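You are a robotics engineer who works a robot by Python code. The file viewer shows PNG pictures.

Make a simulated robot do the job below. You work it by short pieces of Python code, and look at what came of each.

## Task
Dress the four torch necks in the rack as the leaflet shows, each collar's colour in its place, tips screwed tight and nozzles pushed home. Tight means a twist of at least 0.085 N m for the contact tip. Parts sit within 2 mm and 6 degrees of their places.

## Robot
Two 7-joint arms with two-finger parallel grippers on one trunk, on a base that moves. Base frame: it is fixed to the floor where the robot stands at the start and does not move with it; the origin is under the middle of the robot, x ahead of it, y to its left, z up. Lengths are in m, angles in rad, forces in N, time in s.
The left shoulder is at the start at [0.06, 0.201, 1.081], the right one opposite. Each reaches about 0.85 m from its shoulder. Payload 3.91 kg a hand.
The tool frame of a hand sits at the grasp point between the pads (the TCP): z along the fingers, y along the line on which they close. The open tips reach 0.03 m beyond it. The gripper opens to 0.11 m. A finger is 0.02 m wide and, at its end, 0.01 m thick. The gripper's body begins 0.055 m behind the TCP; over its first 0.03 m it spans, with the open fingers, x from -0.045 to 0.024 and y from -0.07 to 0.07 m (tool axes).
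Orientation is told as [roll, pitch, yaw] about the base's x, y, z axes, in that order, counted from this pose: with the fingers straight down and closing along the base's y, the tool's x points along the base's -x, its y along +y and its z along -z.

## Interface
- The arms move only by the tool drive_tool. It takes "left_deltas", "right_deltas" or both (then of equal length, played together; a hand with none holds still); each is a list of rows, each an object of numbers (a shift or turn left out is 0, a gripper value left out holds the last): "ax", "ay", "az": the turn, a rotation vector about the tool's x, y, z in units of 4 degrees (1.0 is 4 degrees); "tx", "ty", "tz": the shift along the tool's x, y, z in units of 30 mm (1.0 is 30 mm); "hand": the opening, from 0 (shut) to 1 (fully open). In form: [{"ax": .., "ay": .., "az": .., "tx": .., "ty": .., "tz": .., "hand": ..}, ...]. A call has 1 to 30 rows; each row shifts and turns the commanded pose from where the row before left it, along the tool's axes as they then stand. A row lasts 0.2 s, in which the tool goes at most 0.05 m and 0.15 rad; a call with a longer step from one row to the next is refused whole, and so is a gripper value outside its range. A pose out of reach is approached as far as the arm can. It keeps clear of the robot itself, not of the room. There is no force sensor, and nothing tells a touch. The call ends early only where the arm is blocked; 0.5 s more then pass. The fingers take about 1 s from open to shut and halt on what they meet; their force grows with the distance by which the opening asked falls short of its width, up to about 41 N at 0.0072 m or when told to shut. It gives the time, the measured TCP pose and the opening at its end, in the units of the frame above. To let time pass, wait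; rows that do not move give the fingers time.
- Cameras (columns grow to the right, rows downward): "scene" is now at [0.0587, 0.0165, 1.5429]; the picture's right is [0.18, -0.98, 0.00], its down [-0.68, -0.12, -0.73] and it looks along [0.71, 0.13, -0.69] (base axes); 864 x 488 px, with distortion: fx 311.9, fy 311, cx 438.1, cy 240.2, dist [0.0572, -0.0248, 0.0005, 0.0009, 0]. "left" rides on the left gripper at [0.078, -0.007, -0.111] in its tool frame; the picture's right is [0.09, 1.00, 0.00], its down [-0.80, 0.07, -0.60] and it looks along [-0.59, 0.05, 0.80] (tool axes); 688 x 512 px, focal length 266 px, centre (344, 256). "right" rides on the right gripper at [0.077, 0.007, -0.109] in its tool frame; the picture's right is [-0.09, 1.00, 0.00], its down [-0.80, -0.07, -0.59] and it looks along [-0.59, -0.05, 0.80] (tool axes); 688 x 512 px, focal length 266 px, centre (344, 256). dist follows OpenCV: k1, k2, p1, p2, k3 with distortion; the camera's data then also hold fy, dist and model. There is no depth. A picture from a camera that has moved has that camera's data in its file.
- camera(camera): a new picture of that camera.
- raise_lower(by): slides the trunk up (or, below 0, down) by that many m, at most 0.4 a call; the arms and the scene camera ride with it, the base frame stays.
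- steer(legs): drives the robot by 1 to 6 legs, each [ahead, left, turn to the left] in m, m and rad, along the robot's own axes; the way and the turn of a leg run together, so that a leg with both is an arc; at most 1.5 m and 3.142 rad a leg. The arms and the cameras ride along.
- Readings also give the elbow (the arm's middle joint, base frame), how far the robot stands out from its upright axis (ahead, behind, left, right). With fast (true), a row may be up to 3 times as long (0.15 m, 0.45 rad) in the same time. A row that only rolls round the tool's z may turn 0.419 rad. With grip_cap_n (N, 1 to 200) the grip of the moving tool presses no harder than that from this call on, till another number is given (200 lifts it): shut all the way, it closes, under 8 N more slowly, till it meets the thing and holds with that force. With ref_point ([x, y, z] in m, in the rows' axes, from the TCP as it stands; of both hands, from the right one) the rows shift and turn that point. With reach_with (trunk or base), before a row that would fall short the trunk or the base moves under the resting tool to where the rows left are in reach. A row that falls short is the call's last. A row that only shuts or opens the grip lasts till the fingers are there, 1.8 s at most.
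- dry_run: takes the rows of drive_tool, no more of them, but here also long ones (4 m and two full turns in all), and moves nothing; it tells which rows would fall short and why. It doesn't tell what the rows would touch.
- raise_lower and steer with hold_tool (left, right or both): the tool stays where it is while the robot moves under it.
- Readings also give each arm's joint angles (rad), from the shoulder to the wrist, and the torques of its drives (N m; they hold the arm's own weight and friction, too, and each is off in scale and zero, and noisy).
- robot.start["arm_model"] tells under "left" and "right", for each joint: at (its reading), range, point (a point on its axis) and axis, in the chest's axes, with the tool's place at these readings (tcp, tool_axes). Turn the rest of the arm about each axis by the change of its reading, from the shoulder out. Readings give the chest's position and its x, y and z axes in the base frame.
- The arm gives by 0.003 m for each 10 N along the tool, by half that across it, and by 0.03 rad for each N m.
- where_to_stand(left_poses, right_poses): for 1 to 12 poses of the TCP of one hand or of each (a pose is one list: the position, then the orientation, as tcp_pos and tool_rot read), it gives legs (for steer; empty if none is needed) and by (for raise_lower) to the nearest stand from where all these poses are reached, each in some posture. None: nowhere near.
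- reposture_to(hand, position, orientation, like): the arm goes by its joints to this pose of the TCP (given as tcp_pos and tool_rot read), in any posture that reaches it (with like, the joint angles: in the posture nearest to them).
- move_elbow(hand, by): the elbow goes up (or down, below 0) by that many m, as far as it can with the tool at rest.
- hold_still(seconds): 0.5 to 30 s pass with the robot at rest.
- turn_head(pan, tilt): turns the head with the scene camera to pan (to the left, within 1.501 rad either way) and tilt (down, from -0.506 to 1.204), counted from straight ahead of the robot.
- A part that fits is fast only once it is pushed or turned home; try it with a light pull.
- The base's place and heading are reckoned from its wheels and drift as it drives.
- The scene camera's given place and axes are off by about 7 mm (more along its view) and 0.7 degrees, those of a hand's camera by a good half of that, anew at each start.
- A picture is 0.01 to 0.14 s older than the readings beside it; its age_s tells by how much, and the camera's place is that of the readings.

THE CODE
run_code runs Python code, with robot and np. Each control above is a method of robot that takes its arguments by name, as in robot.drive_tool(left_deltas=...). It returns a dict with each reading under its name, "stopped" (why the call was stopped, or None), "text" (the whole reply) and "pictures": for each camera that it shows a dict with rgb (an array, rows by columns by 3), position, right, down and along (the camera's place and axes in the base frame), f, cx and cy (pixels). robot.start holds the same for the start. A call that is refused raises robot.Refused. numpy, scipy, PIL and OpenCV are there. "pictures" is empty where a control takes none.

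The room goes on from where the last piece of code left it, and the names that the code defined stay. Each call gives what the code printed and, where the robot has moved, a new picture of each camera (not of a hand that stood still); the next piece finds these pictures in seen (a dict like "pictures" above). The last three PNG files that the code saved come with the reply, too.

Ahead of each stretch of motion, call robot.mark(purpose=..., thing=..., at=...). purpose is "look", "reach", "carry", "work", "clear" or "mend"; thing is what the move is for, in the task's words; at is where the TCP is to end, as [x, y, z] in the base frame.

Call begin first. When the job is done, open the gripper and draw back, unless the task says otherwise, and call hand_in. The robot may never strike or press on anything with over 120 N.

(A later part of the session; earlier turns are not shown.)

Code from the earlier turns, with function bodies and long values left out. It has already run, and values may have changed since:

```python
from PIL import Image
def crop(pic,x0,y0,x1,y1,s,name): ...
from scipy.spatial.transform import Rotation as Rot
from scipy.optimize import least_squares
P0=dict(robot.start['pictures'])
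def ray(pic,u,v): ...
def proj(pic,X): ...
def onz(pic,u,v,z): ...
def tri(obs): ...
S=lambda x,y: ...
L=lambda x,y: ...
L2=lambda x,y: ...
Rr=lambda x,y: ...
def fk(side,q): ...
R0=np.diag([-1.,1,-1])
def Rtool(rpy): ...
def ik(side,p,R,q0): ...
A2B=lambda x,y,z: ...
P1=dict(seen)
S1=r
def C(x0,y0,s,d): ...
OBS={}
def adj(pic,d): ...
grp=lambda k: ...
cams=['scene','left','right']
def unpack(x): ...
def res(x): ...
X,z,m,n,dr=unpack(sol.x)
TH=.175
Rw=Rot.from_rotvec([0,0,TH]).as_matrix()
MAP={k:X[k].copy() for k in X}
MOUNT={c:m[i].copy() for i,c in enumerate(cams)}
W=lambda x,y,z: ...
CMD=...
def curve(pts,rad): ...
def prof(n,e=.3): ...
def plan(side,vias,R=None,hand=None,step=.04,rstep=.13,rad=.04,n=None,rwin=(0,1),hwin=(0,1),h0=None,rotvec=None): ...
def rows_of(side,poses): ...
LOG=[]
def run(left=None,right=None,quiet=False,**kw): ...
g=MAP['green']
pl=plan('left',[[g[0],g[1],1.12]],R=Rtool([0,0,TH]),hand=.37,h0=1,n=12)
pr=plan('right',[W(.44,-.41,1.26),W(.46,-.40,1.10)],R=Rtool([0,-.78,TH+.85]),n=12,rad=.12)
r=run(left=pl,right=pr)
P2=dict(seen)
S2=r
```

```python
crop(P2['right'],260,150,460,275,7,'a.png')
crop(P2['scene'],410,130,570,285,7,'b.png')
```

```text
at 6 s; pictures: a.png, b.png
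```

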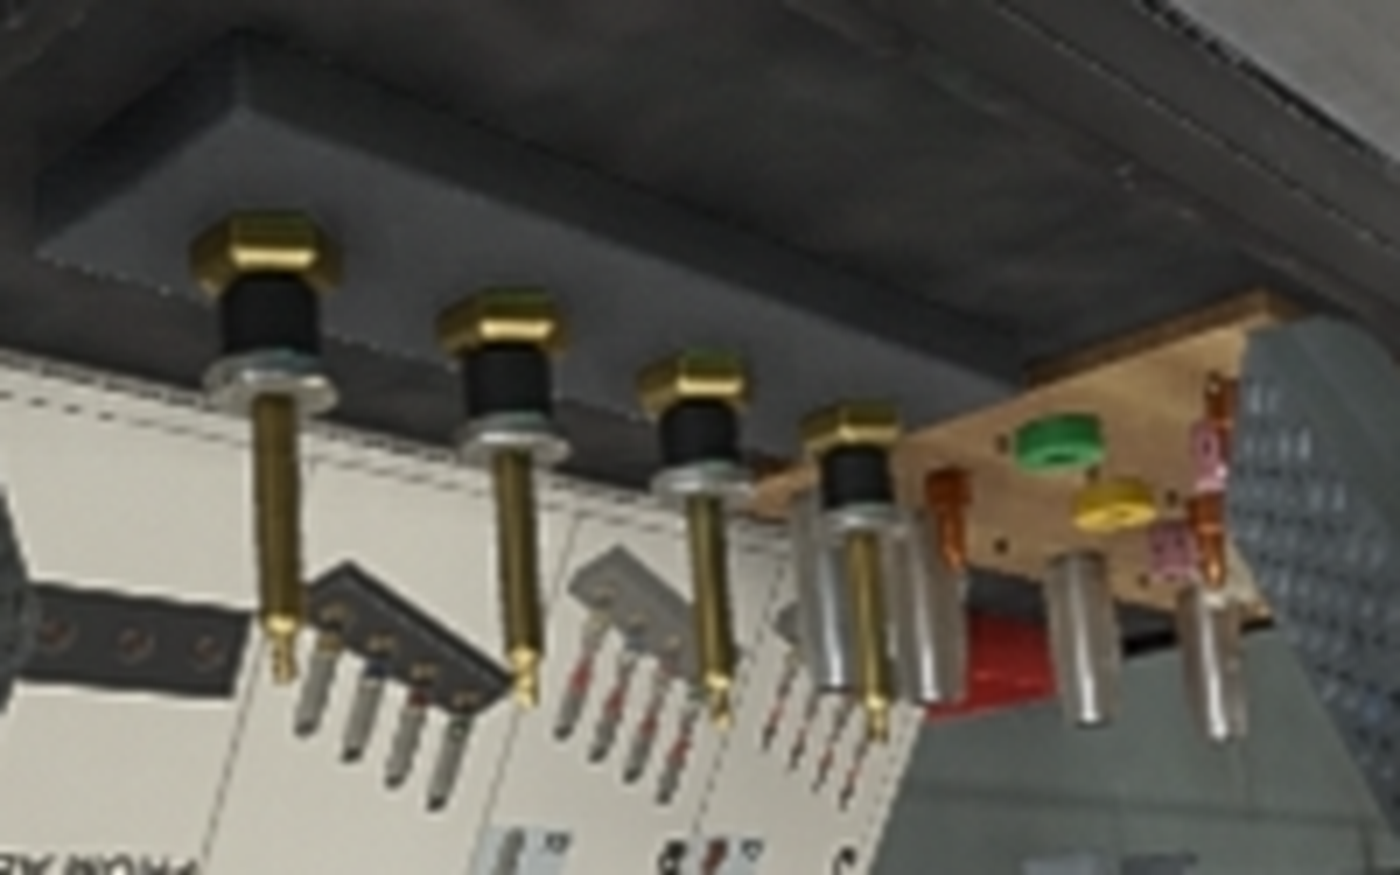

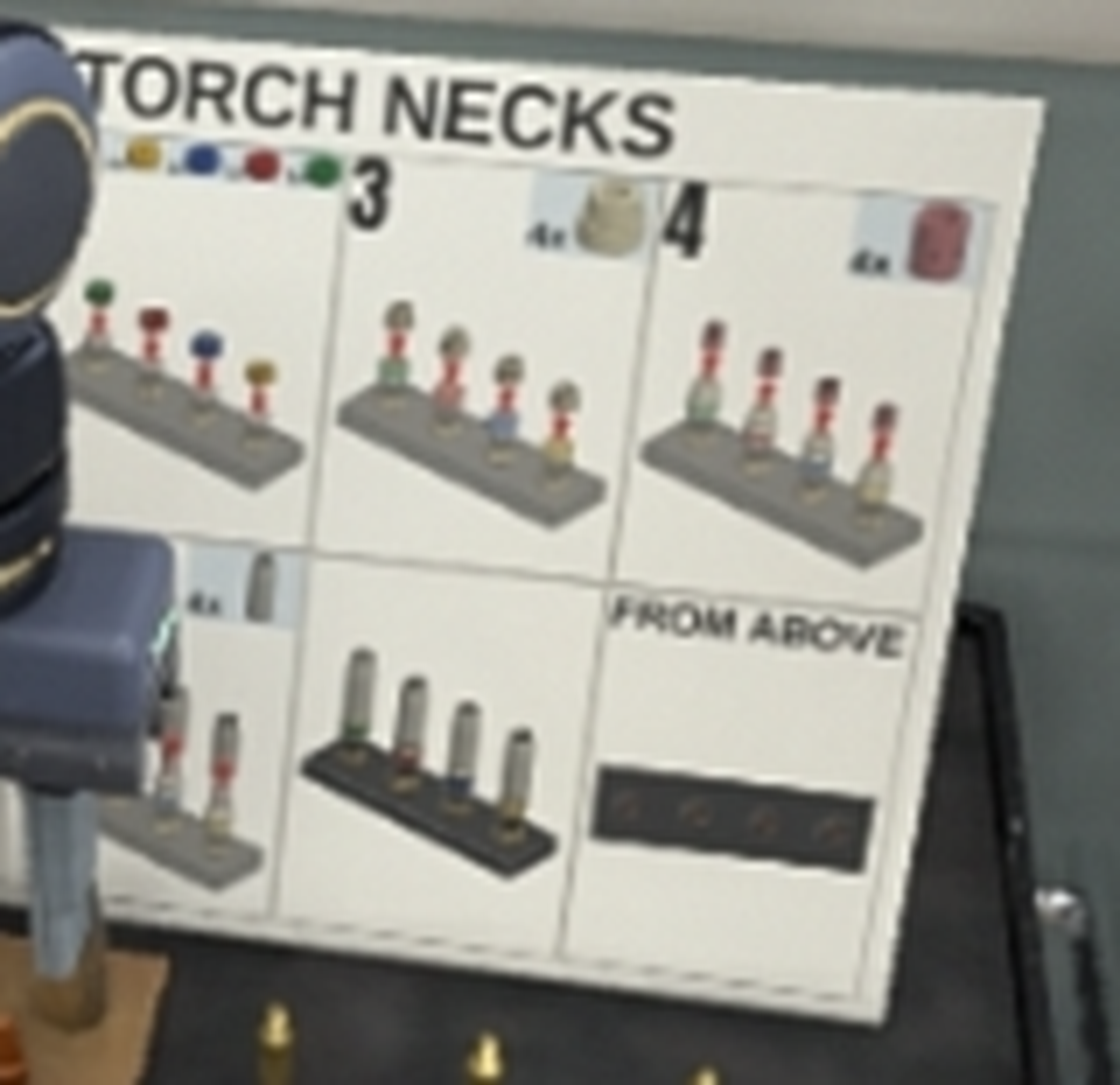

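```python
from PIL import ImageDraw
def Rcam(pic):
    Rc=np.stack([pic['right'],pic['down'],pic['along']],1); U,_,Vt=np.linalg.svd(Rc); return U@Vt
GIV={}
for sd_ in('left','right'):
    ts=[];Rs=[]
    for P,S in((P0,robot.start),(P1,S1),(P2,S2)):
        Rt=Rtool(S[sd_+'_tool_rot']); ts.append(Rt.T@(P[sd_]['position']-np.array(S[sd_+'_tcp_pos']))); Rs.append(Rt.T@Rcam(P[sd_]))
    print(np.array(ts)); Rm=Rot.from_matrix(np.array(Rs)).mean(); print(Rm.as_matrix().T,(Rm.inv()*Rot.from_matrix(np.array(Rs))).as_rotvec())
    GIV[sd_]=(np.mean(ts,0),Rm.as_matrix())
def mk(t,R,f=265.6): return dict(position=np.array(t),right=R[:,0],down=R[:,1],along=R[:,2],f=f,cx=344.,cy=256.)
def overlay(pic,box,s,lines,name,pts=()):
    x0,y0,x1,y1=box
    im=Image.fromarray(np.asarray(pic['rgb']).astype(np.uint8)).crop(box).resize((int((x1-x0)*s),int((y1-y0)*s)),Image.BICUBIC); d=ImageDraw.Draw(im)
    for uv,col in lines:
        d.line([tuple(p) for p in (np.array(uv)-[x0,y0])*s],fill=col,width=1)
    for uv,col in pts:
        for p in (np.atleast_2d(uv)-[x0,y0])*s: d.ellipse([p[0]-1.2,p[1]-1.2,p[0]+1.2,p[1]+1.2],fill=col)
    if name: im.save(name)
    return im
def fingerlines(cam,gap,col='red'):
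    out=[]
    for sg in(-1,1):
        y=sg*gap/2
        out.append((proj(cam,[[.01,y,-.055],[.01,y,.03],[-.01,y,.03],[-.01,y,-.055]]),col))
        out.append((proj(cam,[[.01,y,.03],[.01,y+sg*.01,.03],[.01,y+sg*.01,0]]),col))
    return out
camT=adj(mk(*GIV['left']),MOUNT['left']); print(camT)
overlay(P2['left'],(235,195,455,330),6,fingerlines(camT,.041)+fingerlines(mk(*GIV['left']),.041,'cyan'),'a.png')
overlay(P1['left'],(140,195,560,335),3.5,fingerlines(camT,.1098)+fingerlines(mk(*GIV['left']),.1098,'cyan'),'b.png')
crop(P1['right'],590,205,688,320,9,'c.png')
```

```text
[[ 0.0761 -0.0073 -0.1112]
 [ 0.078  -0.0067 -0.1115]
 [ 0.0791 -0.0067 -0.112 ]]
[[ 0.0877  0.9962 -0.0007]
 [-0.8     0.07   -0.5958]
 [-0.5935  0.0528  0.8031]] [[-0.0018 -0.0022  0.0001]
 [ 0.0037  0.0025 -0.    ]
 [-0.0019 -0.0003 -0.    ]]
[[ 0.077   0.0064 -0.1084]
 [ 0.0776  0.0075 -0.1091]
 [ 0.0789  0.0067 -0.1087]]
[[-0.0888  0.996  -0.0006]
 [-0.8012 -0.0718 -0.594 ]
 [-0.5917 -0.0523  0.8044]] [[-0.0002  0.0011  0.0012]
 [ 0.0007  0.0003 -0.0006]
 [-0.0005 -0.0015 -0.0006]]
{'position': array([ 0.0808, -0.0072, -0.107 ]), 'right': array([ 0.0871,  0.9962, -0.0032]), 'down': array([-0.7994,  0.068 , -0.597 ]), 'along': array([-0.5945,  0.0545,  0.8023]), 'f': 265.6, 'cx': 344.0, 'cy': 256.0}
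at 6 s; pictures: a.png, b.png, c.png
```

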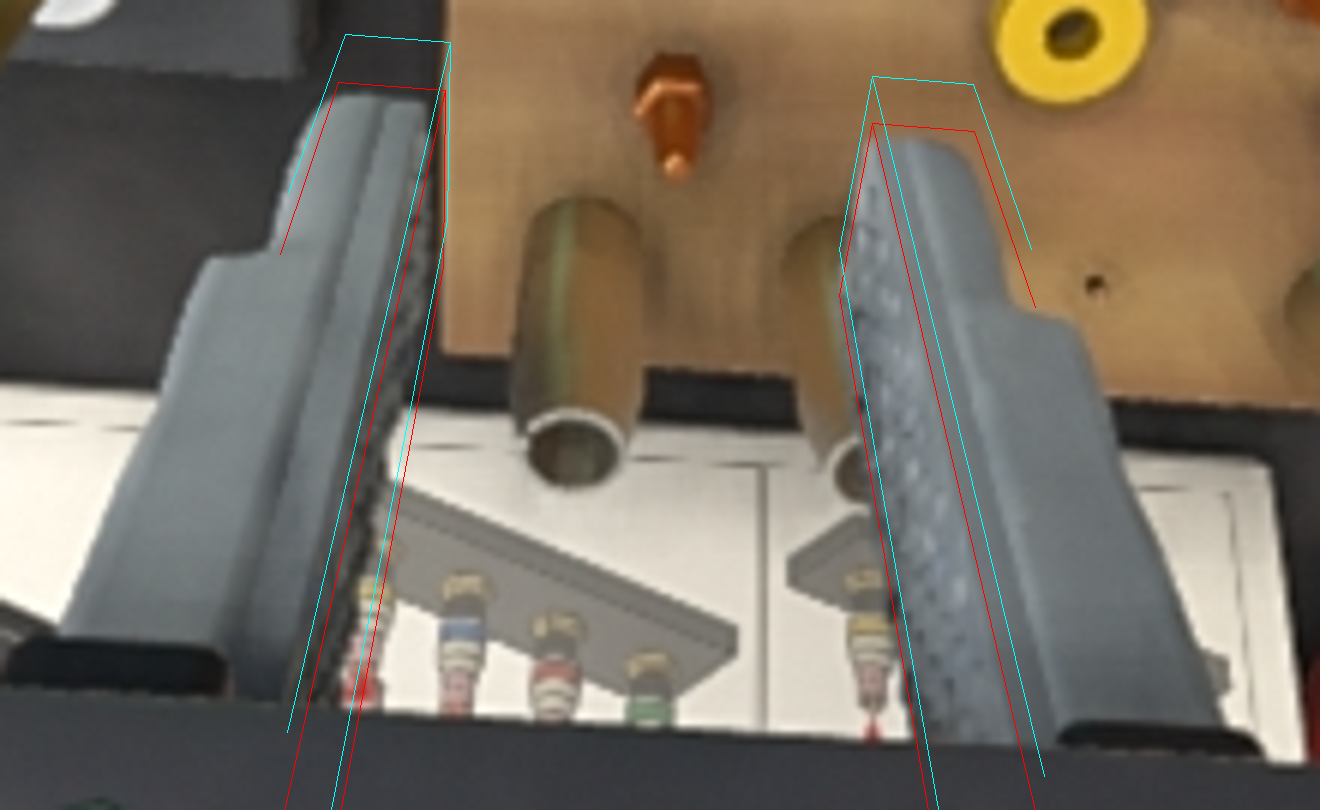

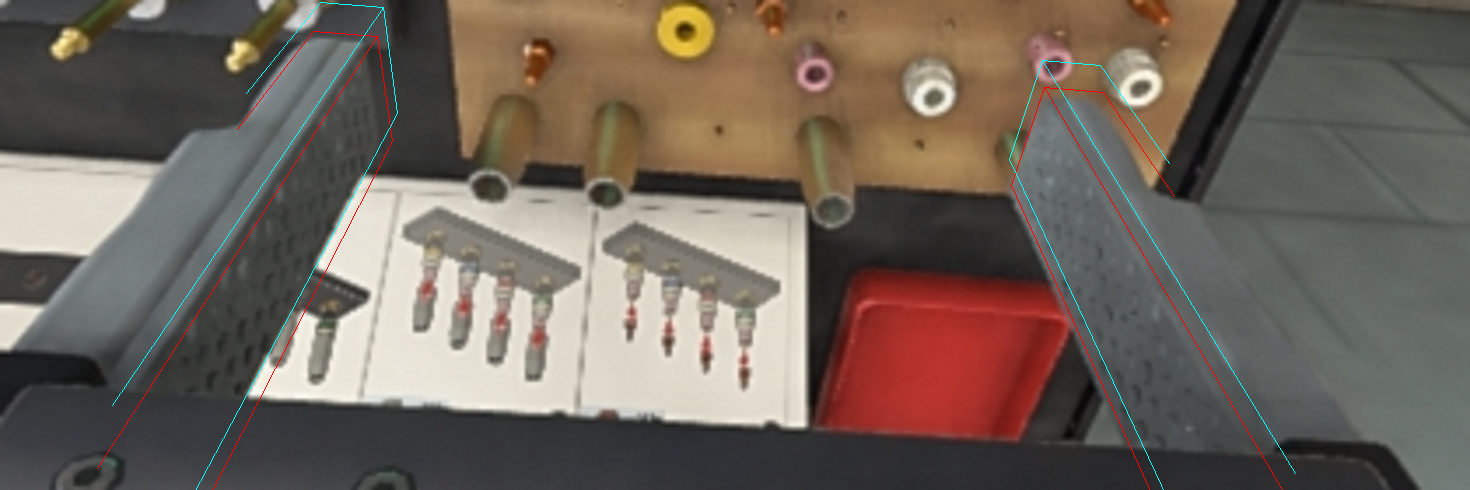

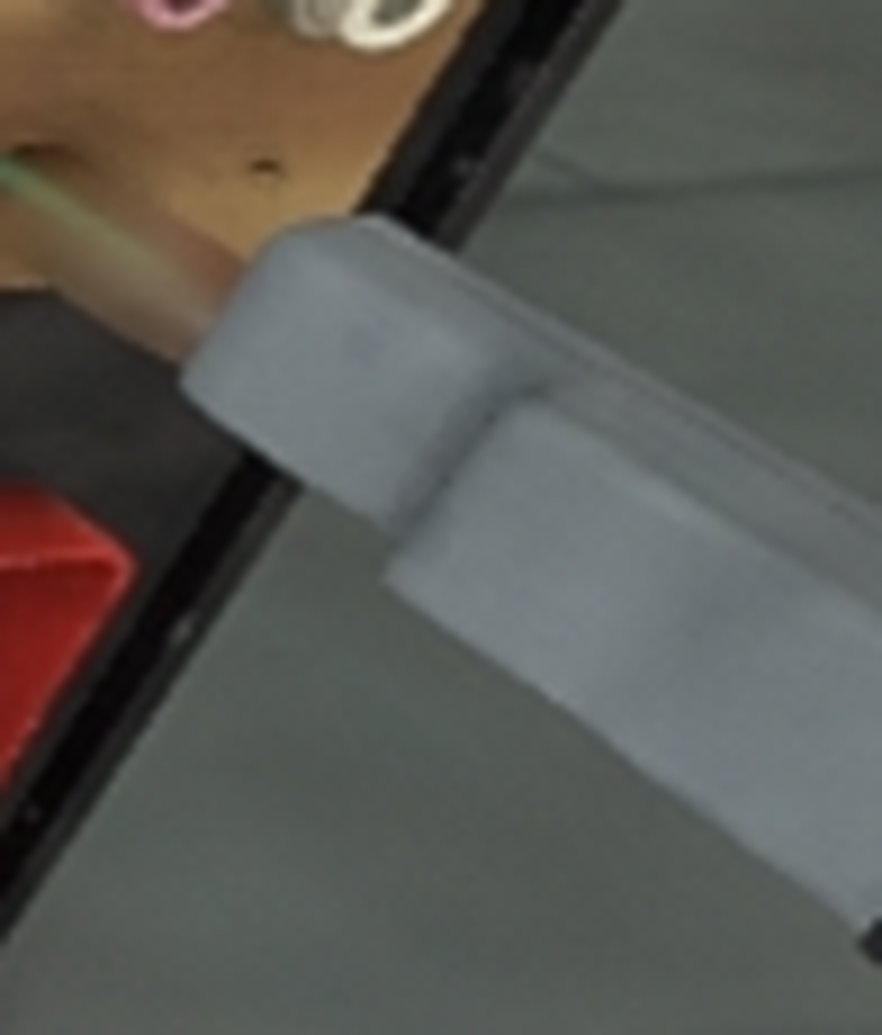

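```python
from scipy.ndimage import map_coordinates, gaussian_filter
FR=[]
for key,S in (('s0',robot.start),('l0',robot.start),('r0',robot.start),('l1',S1),('r1',S1),('s1',S1)):
    pic,cam,st,ob=OBS[key]; FR.append(dict(key=key,cam=cam,pic=pic,st=st,S=S,obs={k:(np.array(v),.35) for k,v in ob.items()}))
ob={**C(300,55,5,dict(green=(214,579),p4=(441,437),blue=(723,425),yellow=(567,728),w4=(972,491),p3=(848,822),t4=(291,327),t3=(238,840),t2=(806,725),n4=(153,1071),n2=(906,1122),bFR=(50,56),bBR=(44,995))),
 **C(480,70,5,dict(w3=(257,477),red=(458,505),p1=(817,436),p2=(478,730),w1=(646,777),w2=(191,798),t1=(803,628),n1=(480,1078),bBL=(530,1010))),
 **C(0,100,5,dict(f3=(472,375),f2=(846,402),f1=(1210,430),f4=(88,345),s3=(174,515),s2=(645,550),s1=(1095,582),rFL=(1405,188),rBL=(1423,540)))}
FR.append(dict(key='l2',cam='left',pic=P2['left'],st=1,S=S2,obs={k:(np.array(v),.35) for k,v in ob.items()}))
ob=C(260,150,7,dict(s4=(284,678),s3=(527,702),s2=(722,722),s1=(878,738),f4=(273,392),f3=(513,449),f2=(705,494),f1=(861,530),rFR=(243,108),rBR=(37,253),rFL=(1025,392),green=(1060,454),yellow=(1114,516),t3=(957,570),n3=(930,702),n2=(1090,720),n1=(1220,738)))
FR.append(dict(key='r2',cam='right',pic=P2['right'],st=1,S=S2,obs={k:(np.array(v),.45) for k,v in ob.items()}))
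GIV['left']=(np.array([.078,-.007,-.1113]),GIV['left'][1]); GIV['right']=(np.array([.0773,.007,-.1088]),GIV['right'][1])
def pj(t,R,f,X):
    c=(np.atleast_2d(X)-t)@R; return c[:,:2]/c[:,2:]*f+[344,256]
rv=lambda v:Rot.from_rotvec(v).as_matrix()
lg=lambda R:Rot.from_matrix(R).as_rotvec()
def hand_meas(fr):
    sd_=fr['cam']; S=fr['S']; a=(np.array(S[sd_+'_tcp_pos']),Rtool(S[sd_+'_tool_rot']))
    Rh=Rcam(fr['pic'])@GIV[sd_][1].T; return a,(fr['pic']['position']-Rh@GIV[sd_][0],Rh)
FING=[([.01,-.0205,.03],(235+430/6,195+101/6)),([.01,.0205,.03],(235+868/6,195+138/6)),([.01,-.0549,.03],(140+368/3.5,195+39/3.5)),([.01,.0549,.03],(140+1037/3.5,195+95/3.5))]
def BA(FR,extra=None,sf=.003,verbose=True):
    names=sorted({k for f in FR for k in f['obs']}); groups=sorted({grp(k) for k in names}); nn=len(names); ng=len(groups)
    HM=[hand_meas(f) if f['cam']!='scene' else None for f in FR]
    def un(x):
        xy=x[:2*nn].reshape(-1,2); z=dict(zip(groups,x[2*nn:2*nn+ng])); i=2*nn+ng
        return {k:np.r_[xy[j],z[grp(k)]] for j,k in enumerate(names)},z,x[i:i+18].reshape(3,6),x[i+18:i+21],x[i+21:i+23],x[i+23:i+25],x[i+25:].reshape(-1,6)
    def mount(c,m): t,R=GIV[c]; d=m[cams.index(c)]; return t+d[:3],R@rv(d[3:])
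    def res(x,keep=None):
        X,z,m,dr,df,fo,n=un(x); out=[]; Ms={c:mount(c,m) for c in('left','right')}
        for j,f in enumerate(FR):
            Pw=np.array([X[k] for k in f['obs']]); uv=np.array([v[0] for v in f['obs'].values()]); sg=np.array([v[1] for v in f['obs'].values()])[:,None]
            if f['st']==0: Pw=Pw@rv([0,0,dr[2]]).T+[dr[0],dr[1],0]
            if f['cam']=='scene':
                q=adj(f['pic'],m[0]+n[j]); e=proj(q,Pw)-uv; out.append(n[j]/np.array([.0006]*3+[.001]*3))
            else:
                a,b=HM[j]; p=a[0]+n[j,:3]; R=rv(n[j,3:])@a[1]; t,Rm=Ms[f['cam']]; ff=265.6*(1+df[cams.index(f['cam'])-1])
                e=pj(p+R@t,R@Rm,ff,Pw)-uv
                out+= [n[j,:3]/.0007,n[j,3:]/.0017,(p-b[0])/.0007,lg(R@b[1].T)/.0012]
                if keep is not None: f['H']=(p,R); f['C']=mk(p+R@t,R@Rm,ff)
            if keep is not None: f['e']=dict(zip(f['obs'],e))
            out.append((e/sg).ravel())
        out+=[(m/np.array([[.004]*3+[.007]*3,[.003]*3+[.004]*3,[.003]*3+[.004]*3])).ravel(),dr/[.005,.005,.01],df/sf,fo/.0005]
        out.append(((pj(*Ms['left'],265.6*(1+df[0]),np.array([a for a,b in FING])+[fo[0],0,fo[1]])-np.array([b for a,b in FING]))/.5).ravel())
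        for i in '1234':
            for k in X:
                if k!='f'+i and len(k)==2 and k[1]==i and k[0] in 'sCWPTN': out.append((X[k]-X['f'+i])[:2]/.0002)
        return np.concatenate(out)
    x0=np.r_[np.array([MAP[k][:2] for k in names]).ravel(),[np.mean([MAP[k][2] for k in names if grp(k)==g]) for g in groups],np.zeros(25+6*len(FR))]
    sol=least_squares(res,x0,loss='soft_l1',x_scale=1e-3); res(sol.x,1)
    X,z,m,dr,df,fo,n=un(sol.x); MAP.update(X)
    for i,c in enumerate(('left','right')): MT[c]=(*mount(c,m),265.6*(1+df[i]))
    sd=np.sqrt(np.diag(np.linalg.inv(sol.jac.T@sol.jac)))
    if verbose:
        print('rms',np.sqrt(np.mean(sol.fun**2)).round(3),{k:round(float(v),4) for k,v in z.items()}); print('sd z',sd[2*nn:2*nn+ng]); print(m,df,fo); print('sd',sd[2*nn+ng+6:2*nn+ng+12],sd[2*nn+ng+21:2*nn+ng+23])
        for f in FR: print(f['key'],'px',np.sqrt(np.mean(np.square(list(f['e'].values())))).round(2),[(k,v.round(1)) for k,v in f['e'].items() if np.abs(v).max()>.9])
MT={}
BA(FR)
for k in sorted(MAP): print(k,MAP[k],(Rw.T@MAP[k])[:2])
```

```text
rms 0.646 {'b': 0.9674, 'c': 0.9773, 'f': 1.0096, 'n': 1.0301, 'p': 0.9861, 'r': 0.9775, 's': 1.0629, 't': 0.9983, 'w': 0.9861}
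sd z [0.0012 0.0011 0.001  0.001  0.0011 0.0011 0.001  0.0011 0.0011]
[[-0.0059 -0.0004  0.0056  0.0017 -0.0176 -0.0077]
 [ 0.0041  0.0005  0.0055 -0.0053  0.0044  0.0001]
 [ 0.0022 -0.0014 -0.0096 -0.0016  0.0021  0.0044]] [ 0.0009 -0.0009] [ 0.0001 -0.    ]
sd [0.0007 0.0003 0.0008 0.0022 0.0018 0.002 ] [0.0025 0.0028]
s0 px 0.21 []
l0 px 0.22 []
r0 px 0.22 []
l1 px 0.19 []
r1 px 0.18 []
s1 px 0.24 []
l2 px 0.22 [('n4', array([-0.2,  1.2]))]
r2 px 0.25 []
bBL [0.6621 0.4033 0.9674] [0.7222 0.2819]
bBR [0.7263 0.0557 0.9674] [ 0.7249 -0.0716]
bFL [0.4805 0.3688 0.9674] [0.5374 0.2795]
bFR [0.5442 0.0221 0.9674] [ 0.5397 -0.073 ]
blue [0.5648 0.1481 0.9773] [0.582  0.0475]
f1 [ 0.6392 -0.0138  1.0096] [ 0.6271 -0.1249]
f2 [ 0.65   -0.0726  1.0096] [ 0.6274 -0.1847]
f3 [ 0.6609 -0.1314  1.0096] [ 0.6279 -0.2445]
f4 [ 0.6717 -0.1901  1.0096] [ 0.6284 -0.3041]
green [0.6146 0.0682 0.9773] [ 0.6171 -0.0398]
n1 [0.6485 0.3218 1.0301] [0.6947 0.204 ]
n2 [0.6664 0.224  1.0301] [0.6952 0.1046]
n3 [0.6849 0.1261 1.0301] [0.6964 0.0049]
n4 [0.6933 0.0771 1.0301] [ 0.6961 -0.0448]
p1 [0.53   0.3221 0.9861] [0.5779 0.2249]
p2 [0.5941 0.3083 0.9861] [0.6387 0.2001]
p3 [0.6261 0.2062 0.9861] [0.6525 0.094 ]
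p4 [0.5782 0.0987 0.9861] [ 0.5865 -0.0035]
rBL [0.6674 0.0204 0.9775] [ 0.6608 -0.0961]
rBR [ 0.7106 -0.212   0.9775] [ 0.6628 -0.3325]
rFL [0.6006 0.0082 0.9775] [ 0.5929 -0.0965]
rFR [ 0.6441 -0.2239  0.9775] [ 0.5952 -0.3326]
red [0.5579 0.2778 0.9773] [0.5977 0.1764]
s1 [ 0.6393 -0.0137  1.0629] [ 0.6271 -0.1248]
s2 [ 0.6502 -0.0724  1.0629] [ 0.6276 -0.1845]
s3 [ 0.661  -0.1314  1.0629] [ 0.628  -0.2444]
s4 [ 0.6717 -0.19    1.0629] [ 0.6284 -0.3041]
t1 [0.5582 0.3373 0.9983] [0.6084 0.235 ]
t2 [0.6055 0.1799 0.9983] [0.6276 0.0717]
t3 [0.656  0.0843 0.9983] [ 0.6606 -0.0312]
t4 [0.5667 0.0677 0.9983] [ 0.5698 -0.032 ]
w1 [0.5943 0.3515 0.9861] [0.6465 0.2427]
w2 [0.6235 0.2624 0.9861] [0.6597 0.1498]
w3 [0.5624 0.2304 0.9861] [0.594 0.129]
w4 [0.5619 0.1919 0.9861] [0.5867 0.0912]
yellow [0.6254 0.1456 0.9773] [0.6411 0.0345]
at 6 s; pictures: none, as the robot has not moved
```

```python
def prep(pic,sig=.6):
    if '_g' not in pic: pic['_g']=np.stack([gaussian_filter(np.asarray(pic['rgb'],float)[...,i],sig) for i in range(3)],-1)
    return pic['_g']
def pc(cam,X): return pj(cam['position'],np.stack([cam['right'],cam['down'],cam['along']],1),cam['f'],X)
def samp(img,uv):
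    sh=uv.shape[:-1]; u=uv[...,0].ravel()-.5; v=uv[...,1].ravel()-.5
    return np.stack([map_coordinates(img[...,i],[v,u],order=1,mode='nearest') for i in range(3)],-1).reshape(*sh,3)
def edges(img,uv,nrm,k):
    s=np.arange(-k-.5,k+.51,.25); P=samp(img,uv[:,None]+s[None,:,None]*nrm[:,None])
    G=np.linalg.norm(P[:,4:]-P[:,:-4],axis=2); G=gaussian_filter(G,(0,1.)); s=s[2:-2]
    i=G.argmax(1); ok=(i>0)&(i<len(s)-1); i=np.clip(i,1,len(s)-2); j=np.arange(len(i))
    a,b,c=G[j,i-1],G[j,i],G[j,i+1]; d=s[i]+.25*np.clip(.5*(a-c)/np.minimum(a-2*b+c,-1e-6),-1,1)
    return d,b*ok
def circ(c,r,th): return np.array(c)+r*np.stack([np.cos(th),np.sin(th),0*th],1)
def fit_circles(cam,pic,c0,circs,vis=None,ks=(2.5,1.5,1.2),free_r=True,gmin=10,n=48,ret=False):
    # circs: (radius, dz) about a common upright axis; fits x, y (and the radii)
    img=prep(pic); th=np.linspace(0,2*np.pi,n,endpoint=False); x=np.r_[c0[:2],[r for r,_ in circs]]; r0=x[2:].copy()
    for k in ks:
        data=[]
        for i,(_,dz) in enumerate(circs):
            c=[x[0],x[1],c0[2]+dz]; P3=circ(c,x[2+i],th); uv=pc(cam,P3); t=pc(cam,circ(c,x[2+i],th+.01))-uv; t/=np.linalg.norm(t,axis=1)[:,None]; nr=np.stack([t[:,1],-t[:,0]],1)
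            d,gr=edges(img,uv,nr,k); ok=(gr>gmin)&(uv[:,0]>2)&(uv[:,0]<686)&(uv[:,1]>2)
            if vis is not None: ok&=vis(P3,uv,i)
            data.append((th[ok],uv[ok]+d[ok,None]*nr[ok],nr[ok],np.sqrt(np.minimum(gr[ok],60)/60)))
        def f(x): return np.concatenate([((pc(cam,circ([x[0],x[1],c0[2]+circs[i][1]],x[2+i],d[0]))-d[1])*d[2]).sum(1)*d[3] for i,d in enumerate(data)]+[(x[2:]-r0)*(100 if free_r else 1e4),(x[:2]-c0[:2])*20])
        s=least_squares(f,x,loss='cauchy',f_scale=.25,x_scale=1e-3); x=s.x
    q=(sum(len(d[0]) for d in data)/(n*len(circs)),float(np.median(np.abs(s.fun))))
    return (np.r_[x[:2],c0[2]],x[2:],q)+((np.concatenate([d[1] for d in data]),) if ret else ())
f2=FR[6]; cam=f2['C']
TH36=np.linspace(0,2*np.pi,49)
for k,cs in [(k,[(.012,0),(.0043,0)]) for k in('green','blue','yellow','red')]+[(k,[(.009,0),(.0043,0)]) for k in('w4','w3','w2','w1')]+[(k,[(.008,0),(.0043,0)]) for k in('p4','p3','p2','p1')]:
    c,rr,q=fit_circles(cam,f2['pic'],MAP[k],cs); print(k,((c-MAP[k])*1e3).round(2),(rr*1e3).round(2),np.round(q,2))
for k in('f1','f2','f3'):
    c,rr,q=fit_circles(cam,f2['pic'],MAP[k],[(.012,0)]); print(k,((c-MAP[k])*1e3).round(2),(rr*1e3).round(2),np.round(q,2))
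pins=list(C(300,55,5,dict(enumerate([(206,274),(494,298),(777,327),(1055,352),(178,642),(429,660),(675,675),(910,698),(592,940),(1005,968)]))).values())+list(C(480,70,5,dict(enumerate([(424,303),(690,328),(945,351),(244,639),(470,658),(703,678),(506,921)]))).values())
PINS=np.array([onz(cam,*p,.9715) for p in pins]); print((PINS@Rw)[:,:2].T)
def rev(cam,c,profile,col='cyan'): return [(pc(cam,circ(np.array(c)+[0,0,dz],r,TH36)),col) for r,dz in profile]
ln=[]
for k in('f1','f2','f3'): ln+=rev(cam,MAP[k],[(.004,0),(.004,.045),(.0025,.046),(.0025,.0525)])
overlay(f2['pic'],(20,150,280,230),6,ln,'a.png')
ln=[];B=lambda k:np.r_[MAP[k][:2],.9674]
ln+=rev(cam,B('red'),[(.012,0),(.012,.01)])+rev(cam,B('w3'),[(.011,0),(.011,.009),(.009,.0187)])+rev(cam,B('w1'),[(.011,0),(.011,.009),(.009,.0187)])+rev(cam,B('p1'),[(.008,0),(.008,.0187)])+rev(cam,B('t1'),[(.006,0),(.006,.01),(.004,.02),(.002,.031)])+rev(cam,B('n1'),[(.011,0),(.011,.045),(.008,.0627)])
overlay(f2['pic'],(500,130,670,300),8,ln,'b.png')
cr=FR[7]['C'];ln=[]
for k in('f4','f3'): ln+=rev(cr,MAP[k],[(.012,0),(.004,.045),(.0025,.0533)])
overlay(FR[7]['pic'],(280,175,350,260),12,ln,'c.png')
```

```text
green [0.34 0.07 0.  ] [12.22  4.79] [0.98 0.07]
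blue [0.2 0.2 0. ] [12.45  4.73] [1.   0.06]
yellow [0.23 0.14 0.  ] [12.51  4.63] [1.   0.06]
red [0.52 0.38 0.  ] [12.32  4.6 ] [1.  0.1]
w4 [0.25 0.24 0.  ] [9.25 4.69] [1.   0.09]
w3 [0.38 0.5  0.  ] [9.24 4.69] [1.   0.08]
w2 [0.12 0.31 0.  ] [9.33 4.54] [1.   0.07]
w1 [0.14 0.28 0.  ] [9.29 4.53] [1.   0.09]
p4 [0.17 0.17 0.  ] [7.92 4.7 ] [1.   0.09]
p3 [0.38 0.25 0.  ] [7.95 4.57] [1.   0.06]
p2 [0.52 0.24 0.  ] [8.04 4.63] [1.   0.12]
p1 [0.45 0.33 0.  ] [7.95 4.65] [1.  0.1]
f1 [ 0.33 -0.14  0.  ] [11.71] [0.9  0.12]
f2 [ 0.29 -0.06  0.  ] [11.8] [0.9 0.1]
f3 [0.13 0.01 0.  ] [11.89] [0.9  0.11]
[[ 0.5674  0.5665  0.5665  0.5659  0.6324  0.6316  0.6303  0.6308  0.695   0.6942  0.5656  0.5652  0.5647  0.6299  0.6298  0.6297  0.6937]
 [-0.0456  0.0039  0.0539  0.1041 -0.0456  0.0048  0.055   0.1045  0.0549  0.154   0.1539  0.2042  0.2534  0.1543  0.2036  0.2557  0.2537]]
at 6 s; pictures: a.png, b.png, c.png
```

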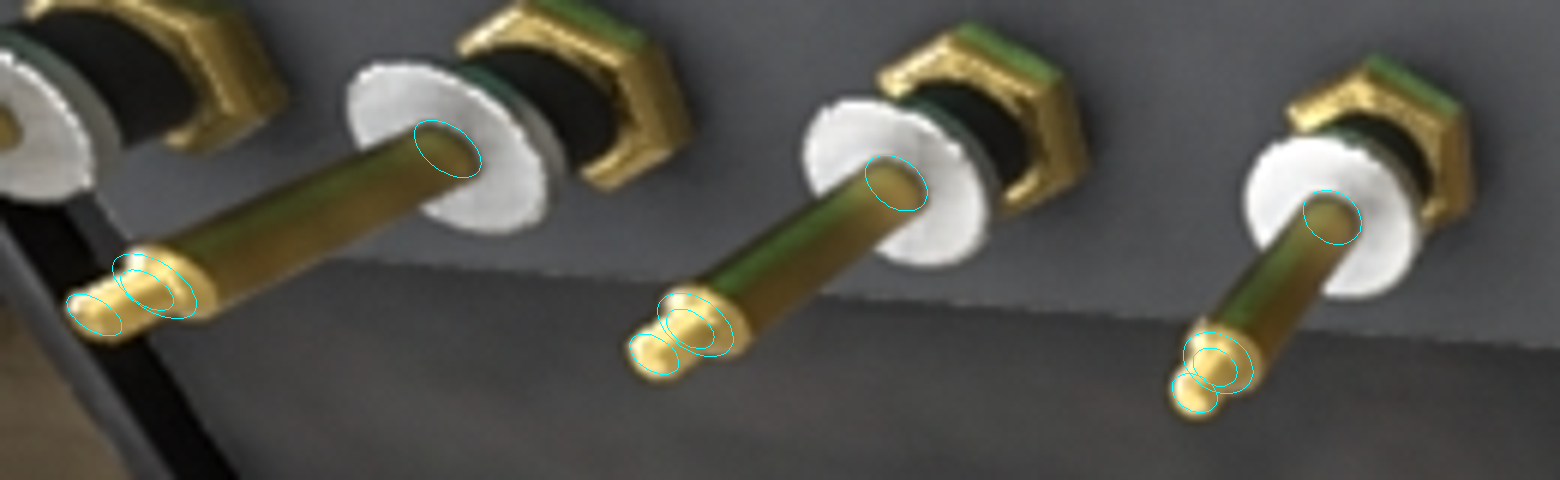

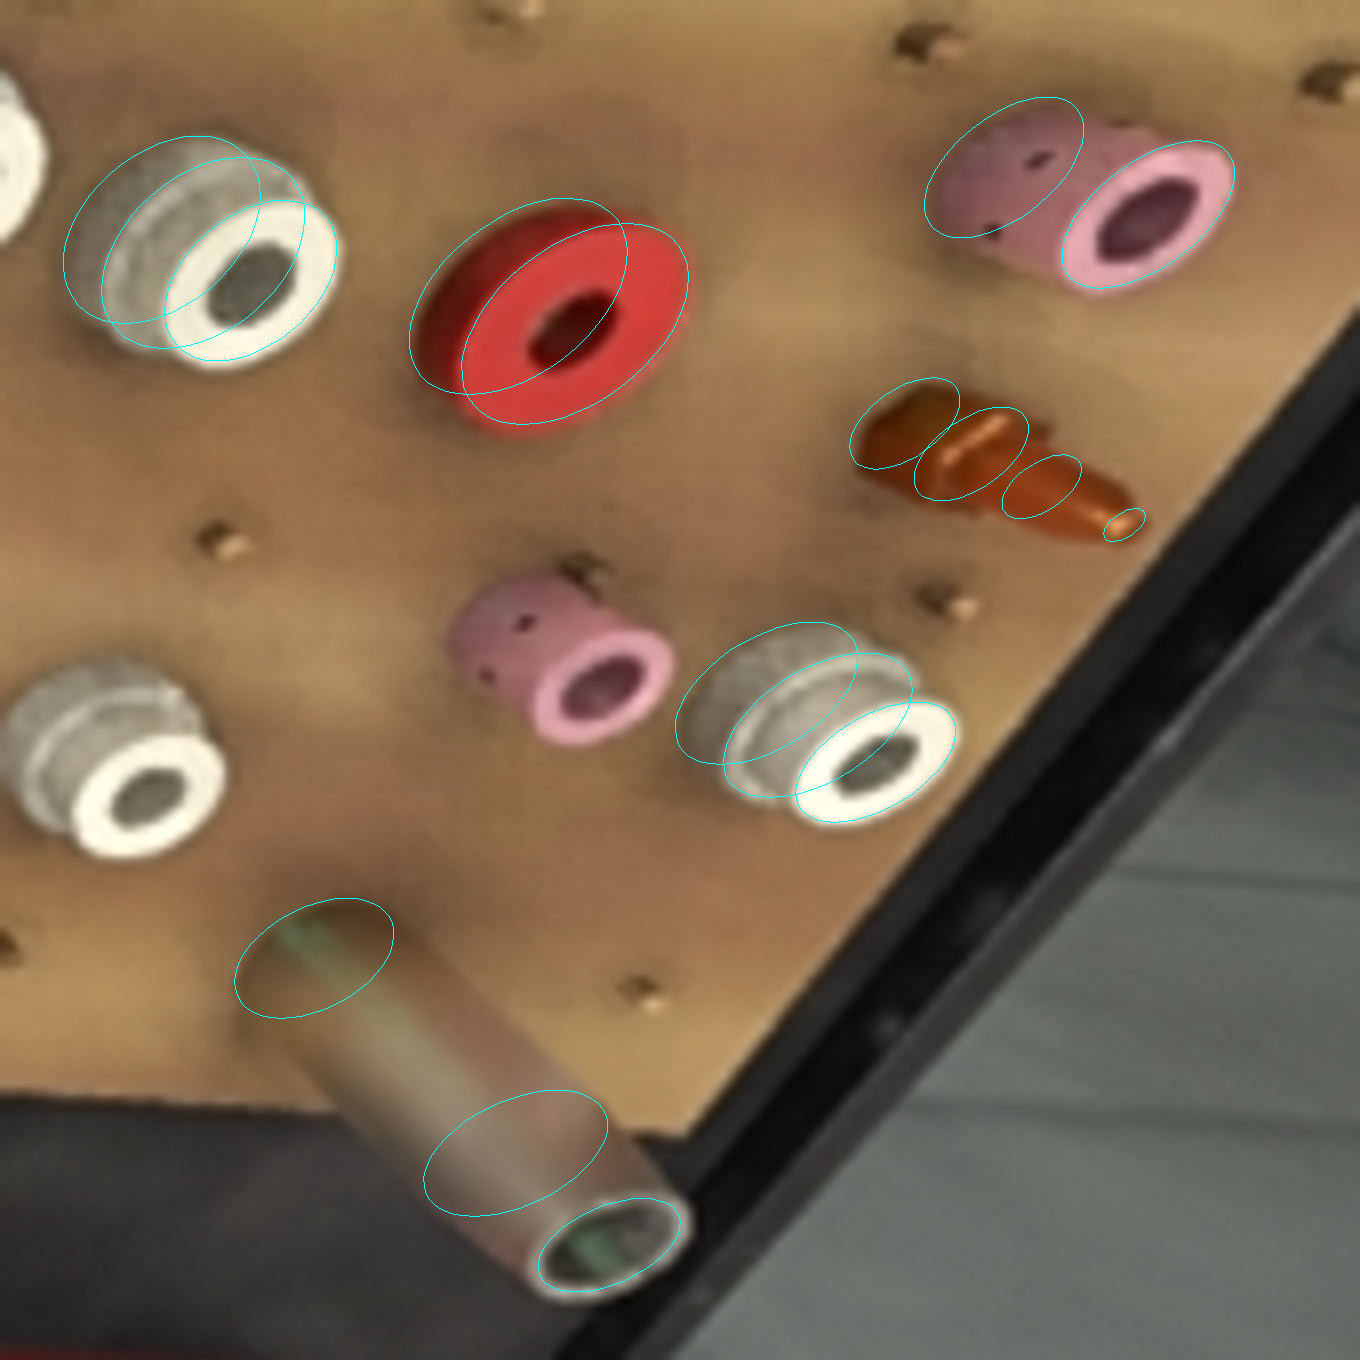

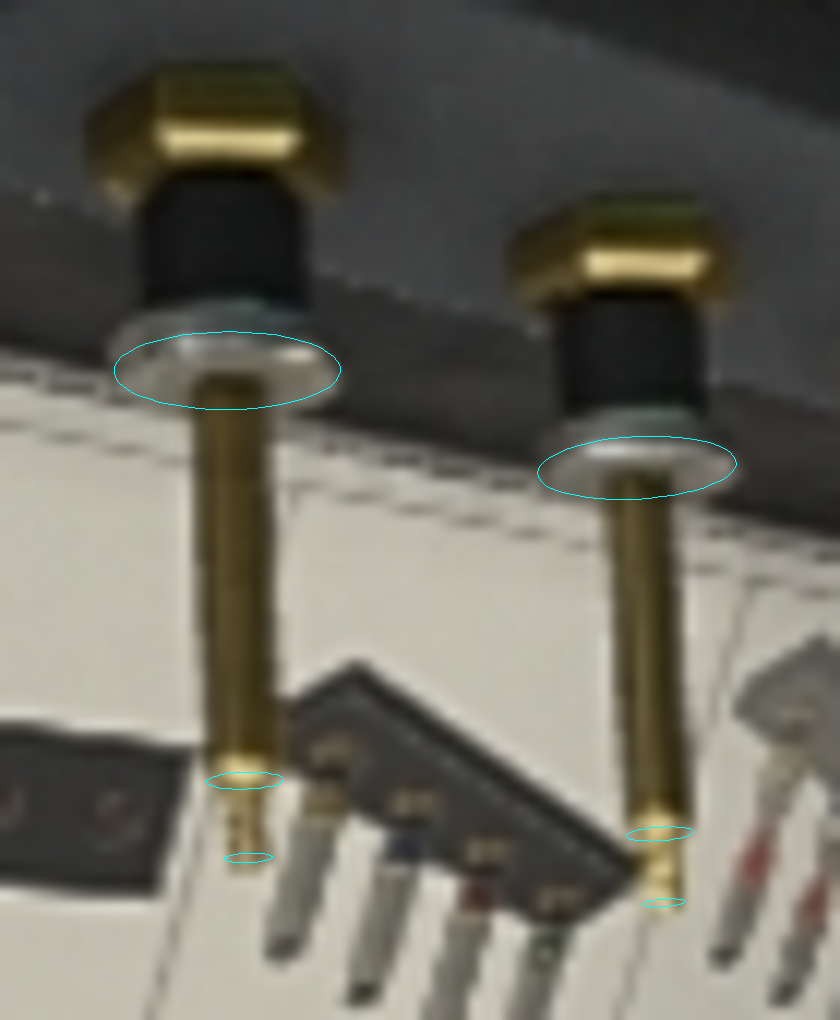

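```python
ZB=.968
CIR={'c':[(.0124,0),(.0047,0)],'w':[(.0093,0),(.0046,0)],'p':[(.008,0),(.0046,0)],'f':[(.0118,0)],'n':[(.0091,0),(.0077,0)],'C':[(.0124,0)],'W':[(.0093,0)],'P':[(.008,0)]}
BODY={'c':[(.0124,-.009,0)],'w':[(.011,-.018,-.009),(.0093,-.009,0)],'p':[(.008,-.018,0)],'t':[(.006,-.03,-.02),(.004,-.02,0)],'n':[(.0115,-.062,0)],'s':[(.004,-.0533,-.009),(.0025,-.009,.001)],'f':[(.012,-.004,0)],
      'C':[(.0124,-.009,0)],'W':[(.011,-.018,-.009),(.0093,-.009,0)],'P':[(.008,-.018,0)],'T':[(.006,-.03,-.02),(.004,-.02,0)],'N':[(.0115,-.062,0)]}
GONE=set(); 
def hit_cyl(o,P,c,r,z0,z1):
    d=o-P; t0=np.clip((z0-P[:,2])/d[:,2],0,1); t1=np.clip((z1-P[:,2])/d[:,2],0,1); lo,hi=np.minimum(t0,t1),np.maximum(t0,t1)
    t=np.clip(((c[:2]-P[:,:2])*d[:,:2]).sum(1)/(d[:,:2]**2).sum(1),lo,hi)
    return (hi>lo+1e-5)&(np.linalg.norm(P[:,:2]+t[:,None]*d[:,:2]-c[:2],axis=1)<r)
def hit_box(o,P,lo,hi):
    d=P-o; d=np.where(np.abs(d)<1e-9,1e-9,d); a=(np.array(lo)-o)/d; b=(np.array(hi)-o)/d
    t0=np.minimum(a,b).max(1); t1=np.maximum(a,b).min(1); return (t0<t1)&(t0<1)&(t1>0)
def grip_boxes(gap,mg=.001):
    out=[([-.047,-.075,-.13],[.026,.075,-.053])]
    for sg in(-1,1):
        for th,z0,z1 in((.0105,-.06,.03),(.016,-.06,.011)):
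            ys=sorted([sg*(gap/2-mg),sg*(gap/2+th+mg)]); out.append(([-.0105-mg,ys[0],z0],[.0105+mg,ys[1],z1+mg]))
    return out
def visfun(cam,hands,skip,held=None,mg=.001):
    o=cam['position']
    def vis(P3,uv,i):
        ok=np.ones(len(P3),bool)
        for (p,R),gap in hands:
            for lo,hi in grip_boxes(gap,mg): ok&=~hit_box((o-p)@R,(P3-p)@R,lo,hi)
        items=[(k,MAP[k]) for k in MAP if k not in GONE and k!=skip and grp(k) in BODY]+([held] if held else [])
        for k,c in items:
            if np.linalg.norm(c[:2]-P3[0,:2])>.12: continue
            for r,a,b in BODY[grp(k)]:
                if c[2]+b>P3[:,2].min()+.001: ok&=~hit_cyl(o,P3,c,r+mg,c[2]+a,c[2]+b+mg*.5)
        return ok
    return vis
def auto_obs(fr,cam,H,keys,ks=(2.5,1.5,1.2),held=None,minfrac=.45,hands=None):
    out={}
    for k in keys:
        if grp(k) not in CIR or k in GONE: continue
        dep=(MAP[k]-cam['position'])@cam['along']
        if dep<.03: continue
        uv=pc(cam,MAP[k])[0]
        if not(4<uv[0]<684 and 4<uv[1]<300): continue
        vis=visfun(cam,hands or [(H,fr['S'][fr['cam']+'_finger_gap'])],k,held)
        P3=circ(MAP[k],CIR[grp(k)][0][0],TH36)
        if vis(P3,None,0).mean()<minfrac: continue
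        c,rr,q=fit_circles(cam,fr['pic'],MAP[k],CIR[grp(k)],vis,ks=ks)
        if q[0]>minfrac and q[1]<.25 and np.abs(rr-[r for r,_ in CIR[grp(k)]]).max()<.0007: out[k]=(pc(cam,c)[0],(.3 if grp(k)=='n' else .12)/q[0]**1.5)
    return out
for f in FR:
    if f['key'] in('l0','l1','r1','l2','r0'):
        ob=auto_obs(f,f['C'],f['H'],[k for k in f['obs'] if grp(k)!='n'],ks=(1.5,1.2))
        d=np.array([ob[k][0]-f['obs'][k][0] for k in ob]); print(f['key'],len(ob),d.mean(0),d.std(0))
        for k in f['obs']:
            f['obs'][k]=ob[k] if k in ob else (f['obs'][k][0]+d.mean(0),.4)
BA(FR)
print(MT['left'])
def clearance(k,yaw,op,zt):
    Rz=rv([0,0,yaw])[:2,:2]; best=(1,None)
    obst=[(kk,MAP[kk],r,MAP[kk][2]+b) for kk in MAP if kk!=k and kk not in GONE and grp(kk) in BODY for r,a,b in BODY[grp(kk)]]+[('pin',p,.0015,.973) for p in PINS]
    for kk,c,r,top in obst:
        d=np.abs((c[:2]-MAP[k][:2])@Rz)
        for th,dz in((.0105,0),(.016,.019)):
            if top>zt+dz-.001:
                e=np.hypot(max(d[0]-.0105,0),max(d[1]-(op/2+th),0))-r
                if e<best[0]: best=(e,kk)
        if top>zt+.082:
            e=np.hypot(max(d[0]-.045,0),max(d[1]-.075,0))-r
            if e<best[0]: best=(e,kk+'body')
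    return round(best[0]*1e3,1),best[1]
for k in('green','red','blue','yellow'): print(k,[(y,clearance(k,TH+y,.034,.970)) for y in(-.6,-.3,0,.3,.6)])
```

```text
l0 6 [0.059 0.245] [0.2245 0.1637]
r0 1 [0.125  0.5428] [0. 0.]
l1 16 [0.0514 0.2724] [0.1342 0.1707]
r1 15 [-0.0423  0.2895] [0.0737 0.1873]
l2 16 [0.0743 0.3051] [0.1767 0.1667]
rms 0.622 {'b': 0.9673, 'c': 0.977, 'f': 1.0093, 'n': 1.03, 'p': 0.986, 'r': 0.9771, 's': 1.0626, 't': 0.9982, 'w': 0.9859}
sd z [0.0012 0.001  0.001  0.0011 0.001  0.0011 0.0009 0.0011 0.001 ]
[[-0.0055 -0.0004  0.0052  0.0022 -0.0179 -0.0072]
 [ 0.0041  0.0005  0.0056 -0.0053  0.0048  0.0004]
 [ 0.0028 -0.0016 -0.01   -0.0017  0.0018  0.0043]] [ 0.0007 -0.0005] [ 0.0001 -0.    ]
sd [0.0007 0.0003 0.0008 0.0019 0.0018 0.0019] [0.0023 0.0026]
s0 px 0.21 []
l0 px 0.22 []
r0 px 0.23 []
l1 px 0.18 []
r1 px 0.18 []
s1 px 0.24 []
l2 px 0.2 [('n4', array([-0.2,  1.2]))]
r2 px 0.25 []
(array([ 0.0821, -0.0065, -0.1057]), array([[ 0.0902, -0.7969, -0.5973],
       [ 0.9959,  0.0693,  0.0579],
       [-0.0047, -0.6001,  0.7999]]), np.float64(265.7833489623868))
green [(-0.6, (np.float64(3.5), 'pin')), (-0.3, (np.float64(-0.6), 's1body')), (0, (np.float64(2.8), 'pin')), (0.3, (np.float64(0.4), 'pin')), (0.6, (np.float64(-3.1), 's1body'))]
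red [(-0.6, (np.float64(8.2), 'w3')), (-0.3, (np.float64(8.1), 'w3')), (0, (np.float64(9.1), 'w3')), (0.3, (np.float64(7.3), 'w3')), (0.6, (np.float64(7.9), 'pin'))]
blue [(-0.6, (np.float64(4.2), 'w4')), (-0.3, (np.float64(4.7), 'w4')), (0, (np.float64(3.8), 'pin')), (0.3, (np.float64(1.3), 'pin')), (0.6, (np.float64(-1.5), 'pin'))]
yellow [(-0.6, (np.float64(1.3), 'pin')), (-0.3, (np.float64(2.5), 'pin')), (0, (np.float64(-0.7), 'pin')), (0.3, (np.float64(-1.5), 'pin')), (0.6, (np.float64(-1.5), 'pin'))]
at 6 s; pictures: none, as the robot has not moved
```

```python
def camof(H,side='left'):
    t,Rm,ff=MT[side]; return mk(H[0]+H[1]@t,H[1]@Rm,ff)
def locate(r,held=None,key=None,keys=None,verbose=True):
    pic=r['pictures'].get('left') or robot.camera(camera='left')['pictures']['left']
    fr=dict(key=key or 'l%.0f'%r['time'],cam='left',pic=pic,st=1,S={k:v for k,v in r.items() if k!='pictures'},obs={})
    a,b=hand_meas(fr); p0=(a[0]+b[0])/2; Rm=rv(lg(b[1]@a[1].T)*.65)@a[1]; H=(p0,Rm)
    for ks in((4,2.5,1.5),(1.5,1.2)):
        hd=(held[0],H[0]+H[1]@held[1]) if held else None
        ob=auto_obs(fr,camof(H),H,keys or list(MAP),ks=ks,held=hd)
        Pw=np.array([MAP[k] for k in ob]).reshape(-1,3); uv=np.array([v[0] for v in ob.values()]).reshape(-1,2); sg=np.array([v[1] for v in ob.values()])[:,None]+.05
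        def f(x):
            Hh=(p0+x[:3],rv(x[3:])@Rm); return np.r_[((pc(camof(Hh),Pw)-uv)/sg).ravel(),x[:3]/.0007,x[3:]/.0015]
        s=least_squares(f,np.zeros(6),loss='soft_l1',x_scale=1e-3); H=(p0+s.x[:3],rv(s.x[3:])@Rm)
    fr.update(H=H,C=camof(H),obs=ob); e=pc(fr['C'],Pw)-uv; fr['e']=dict(zip(ob,e))
    if verbose: print(fr['key'],'n',len(ob),'px',np.sqrt(np.mean(e**2)).round(2) if len(ob) else None,'hand-cmd mm(W)',((H[0]-CMD['left'][0])@Rw*1e3).round(2),'mrad',(lg(H[1]@CMD['left'][1].T)@Rw*1e3).round(1),'vs readings',(s.x*1e3).round(1))
    return fr
g=MAP['green']
r=run(left=plan('left',[[g[0],g[1],1.017]],hand=.32,h0=.37,step=.03))
fr=locate(r); FR.append(fr); print({k:v.round(2) for k,v in fr['e'].items()})
print('green in tool',(MAP['green']-fr['H'][0])@fr['H'][1])
overlay(fr['pic'],(250,130,450,300),6,fingerlines(mk(*MT['left']),r['left_finger_gap'])+rev(fr['C'],MAP['green'],CIR['c']+[(.0124,-.009)]),'a.png')
```

```text
left t 7.8 tcp [0.6118, 0.0683, 1.0179] err mm [-3.3 -0.   0.9] rot [0.003, -0.001, 0.176] gap 0.0359 tq [-4.0, -11.13, 1.88, -5.32, -0.02, -0.05, -0.07] stopped None
l8 n 11 px 0.06 hand-cmd mm(W) [-3.33  0.51  0.56] mrad [3.7 0.2 2.4] vs readings [ 0.1  0.1 -0.2  0.3 -0.1  1.2]
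{'blue': array([-0.12, -0.06]), 'f1': array([ 0.09, -0.08]), 'f2': array([-0.06, -0.04]), 'green': array([0.03, 0.09]), 'p2': array([ 0.04, -0.07]), 'p3': array([-0.03, -0.04]), 'p4': array([-0.01,  0.07]), 'red': array([ 0.06, -0.11]), 'w3': array([0.  , 0.03]), 'w4': array([0.03, 0.05]), 'yellow': array([0.03, 0.06])}
green in tool [-0.0033 -0.0007  0.0405]
at 8 s; pictures: scene, left, a.png
```

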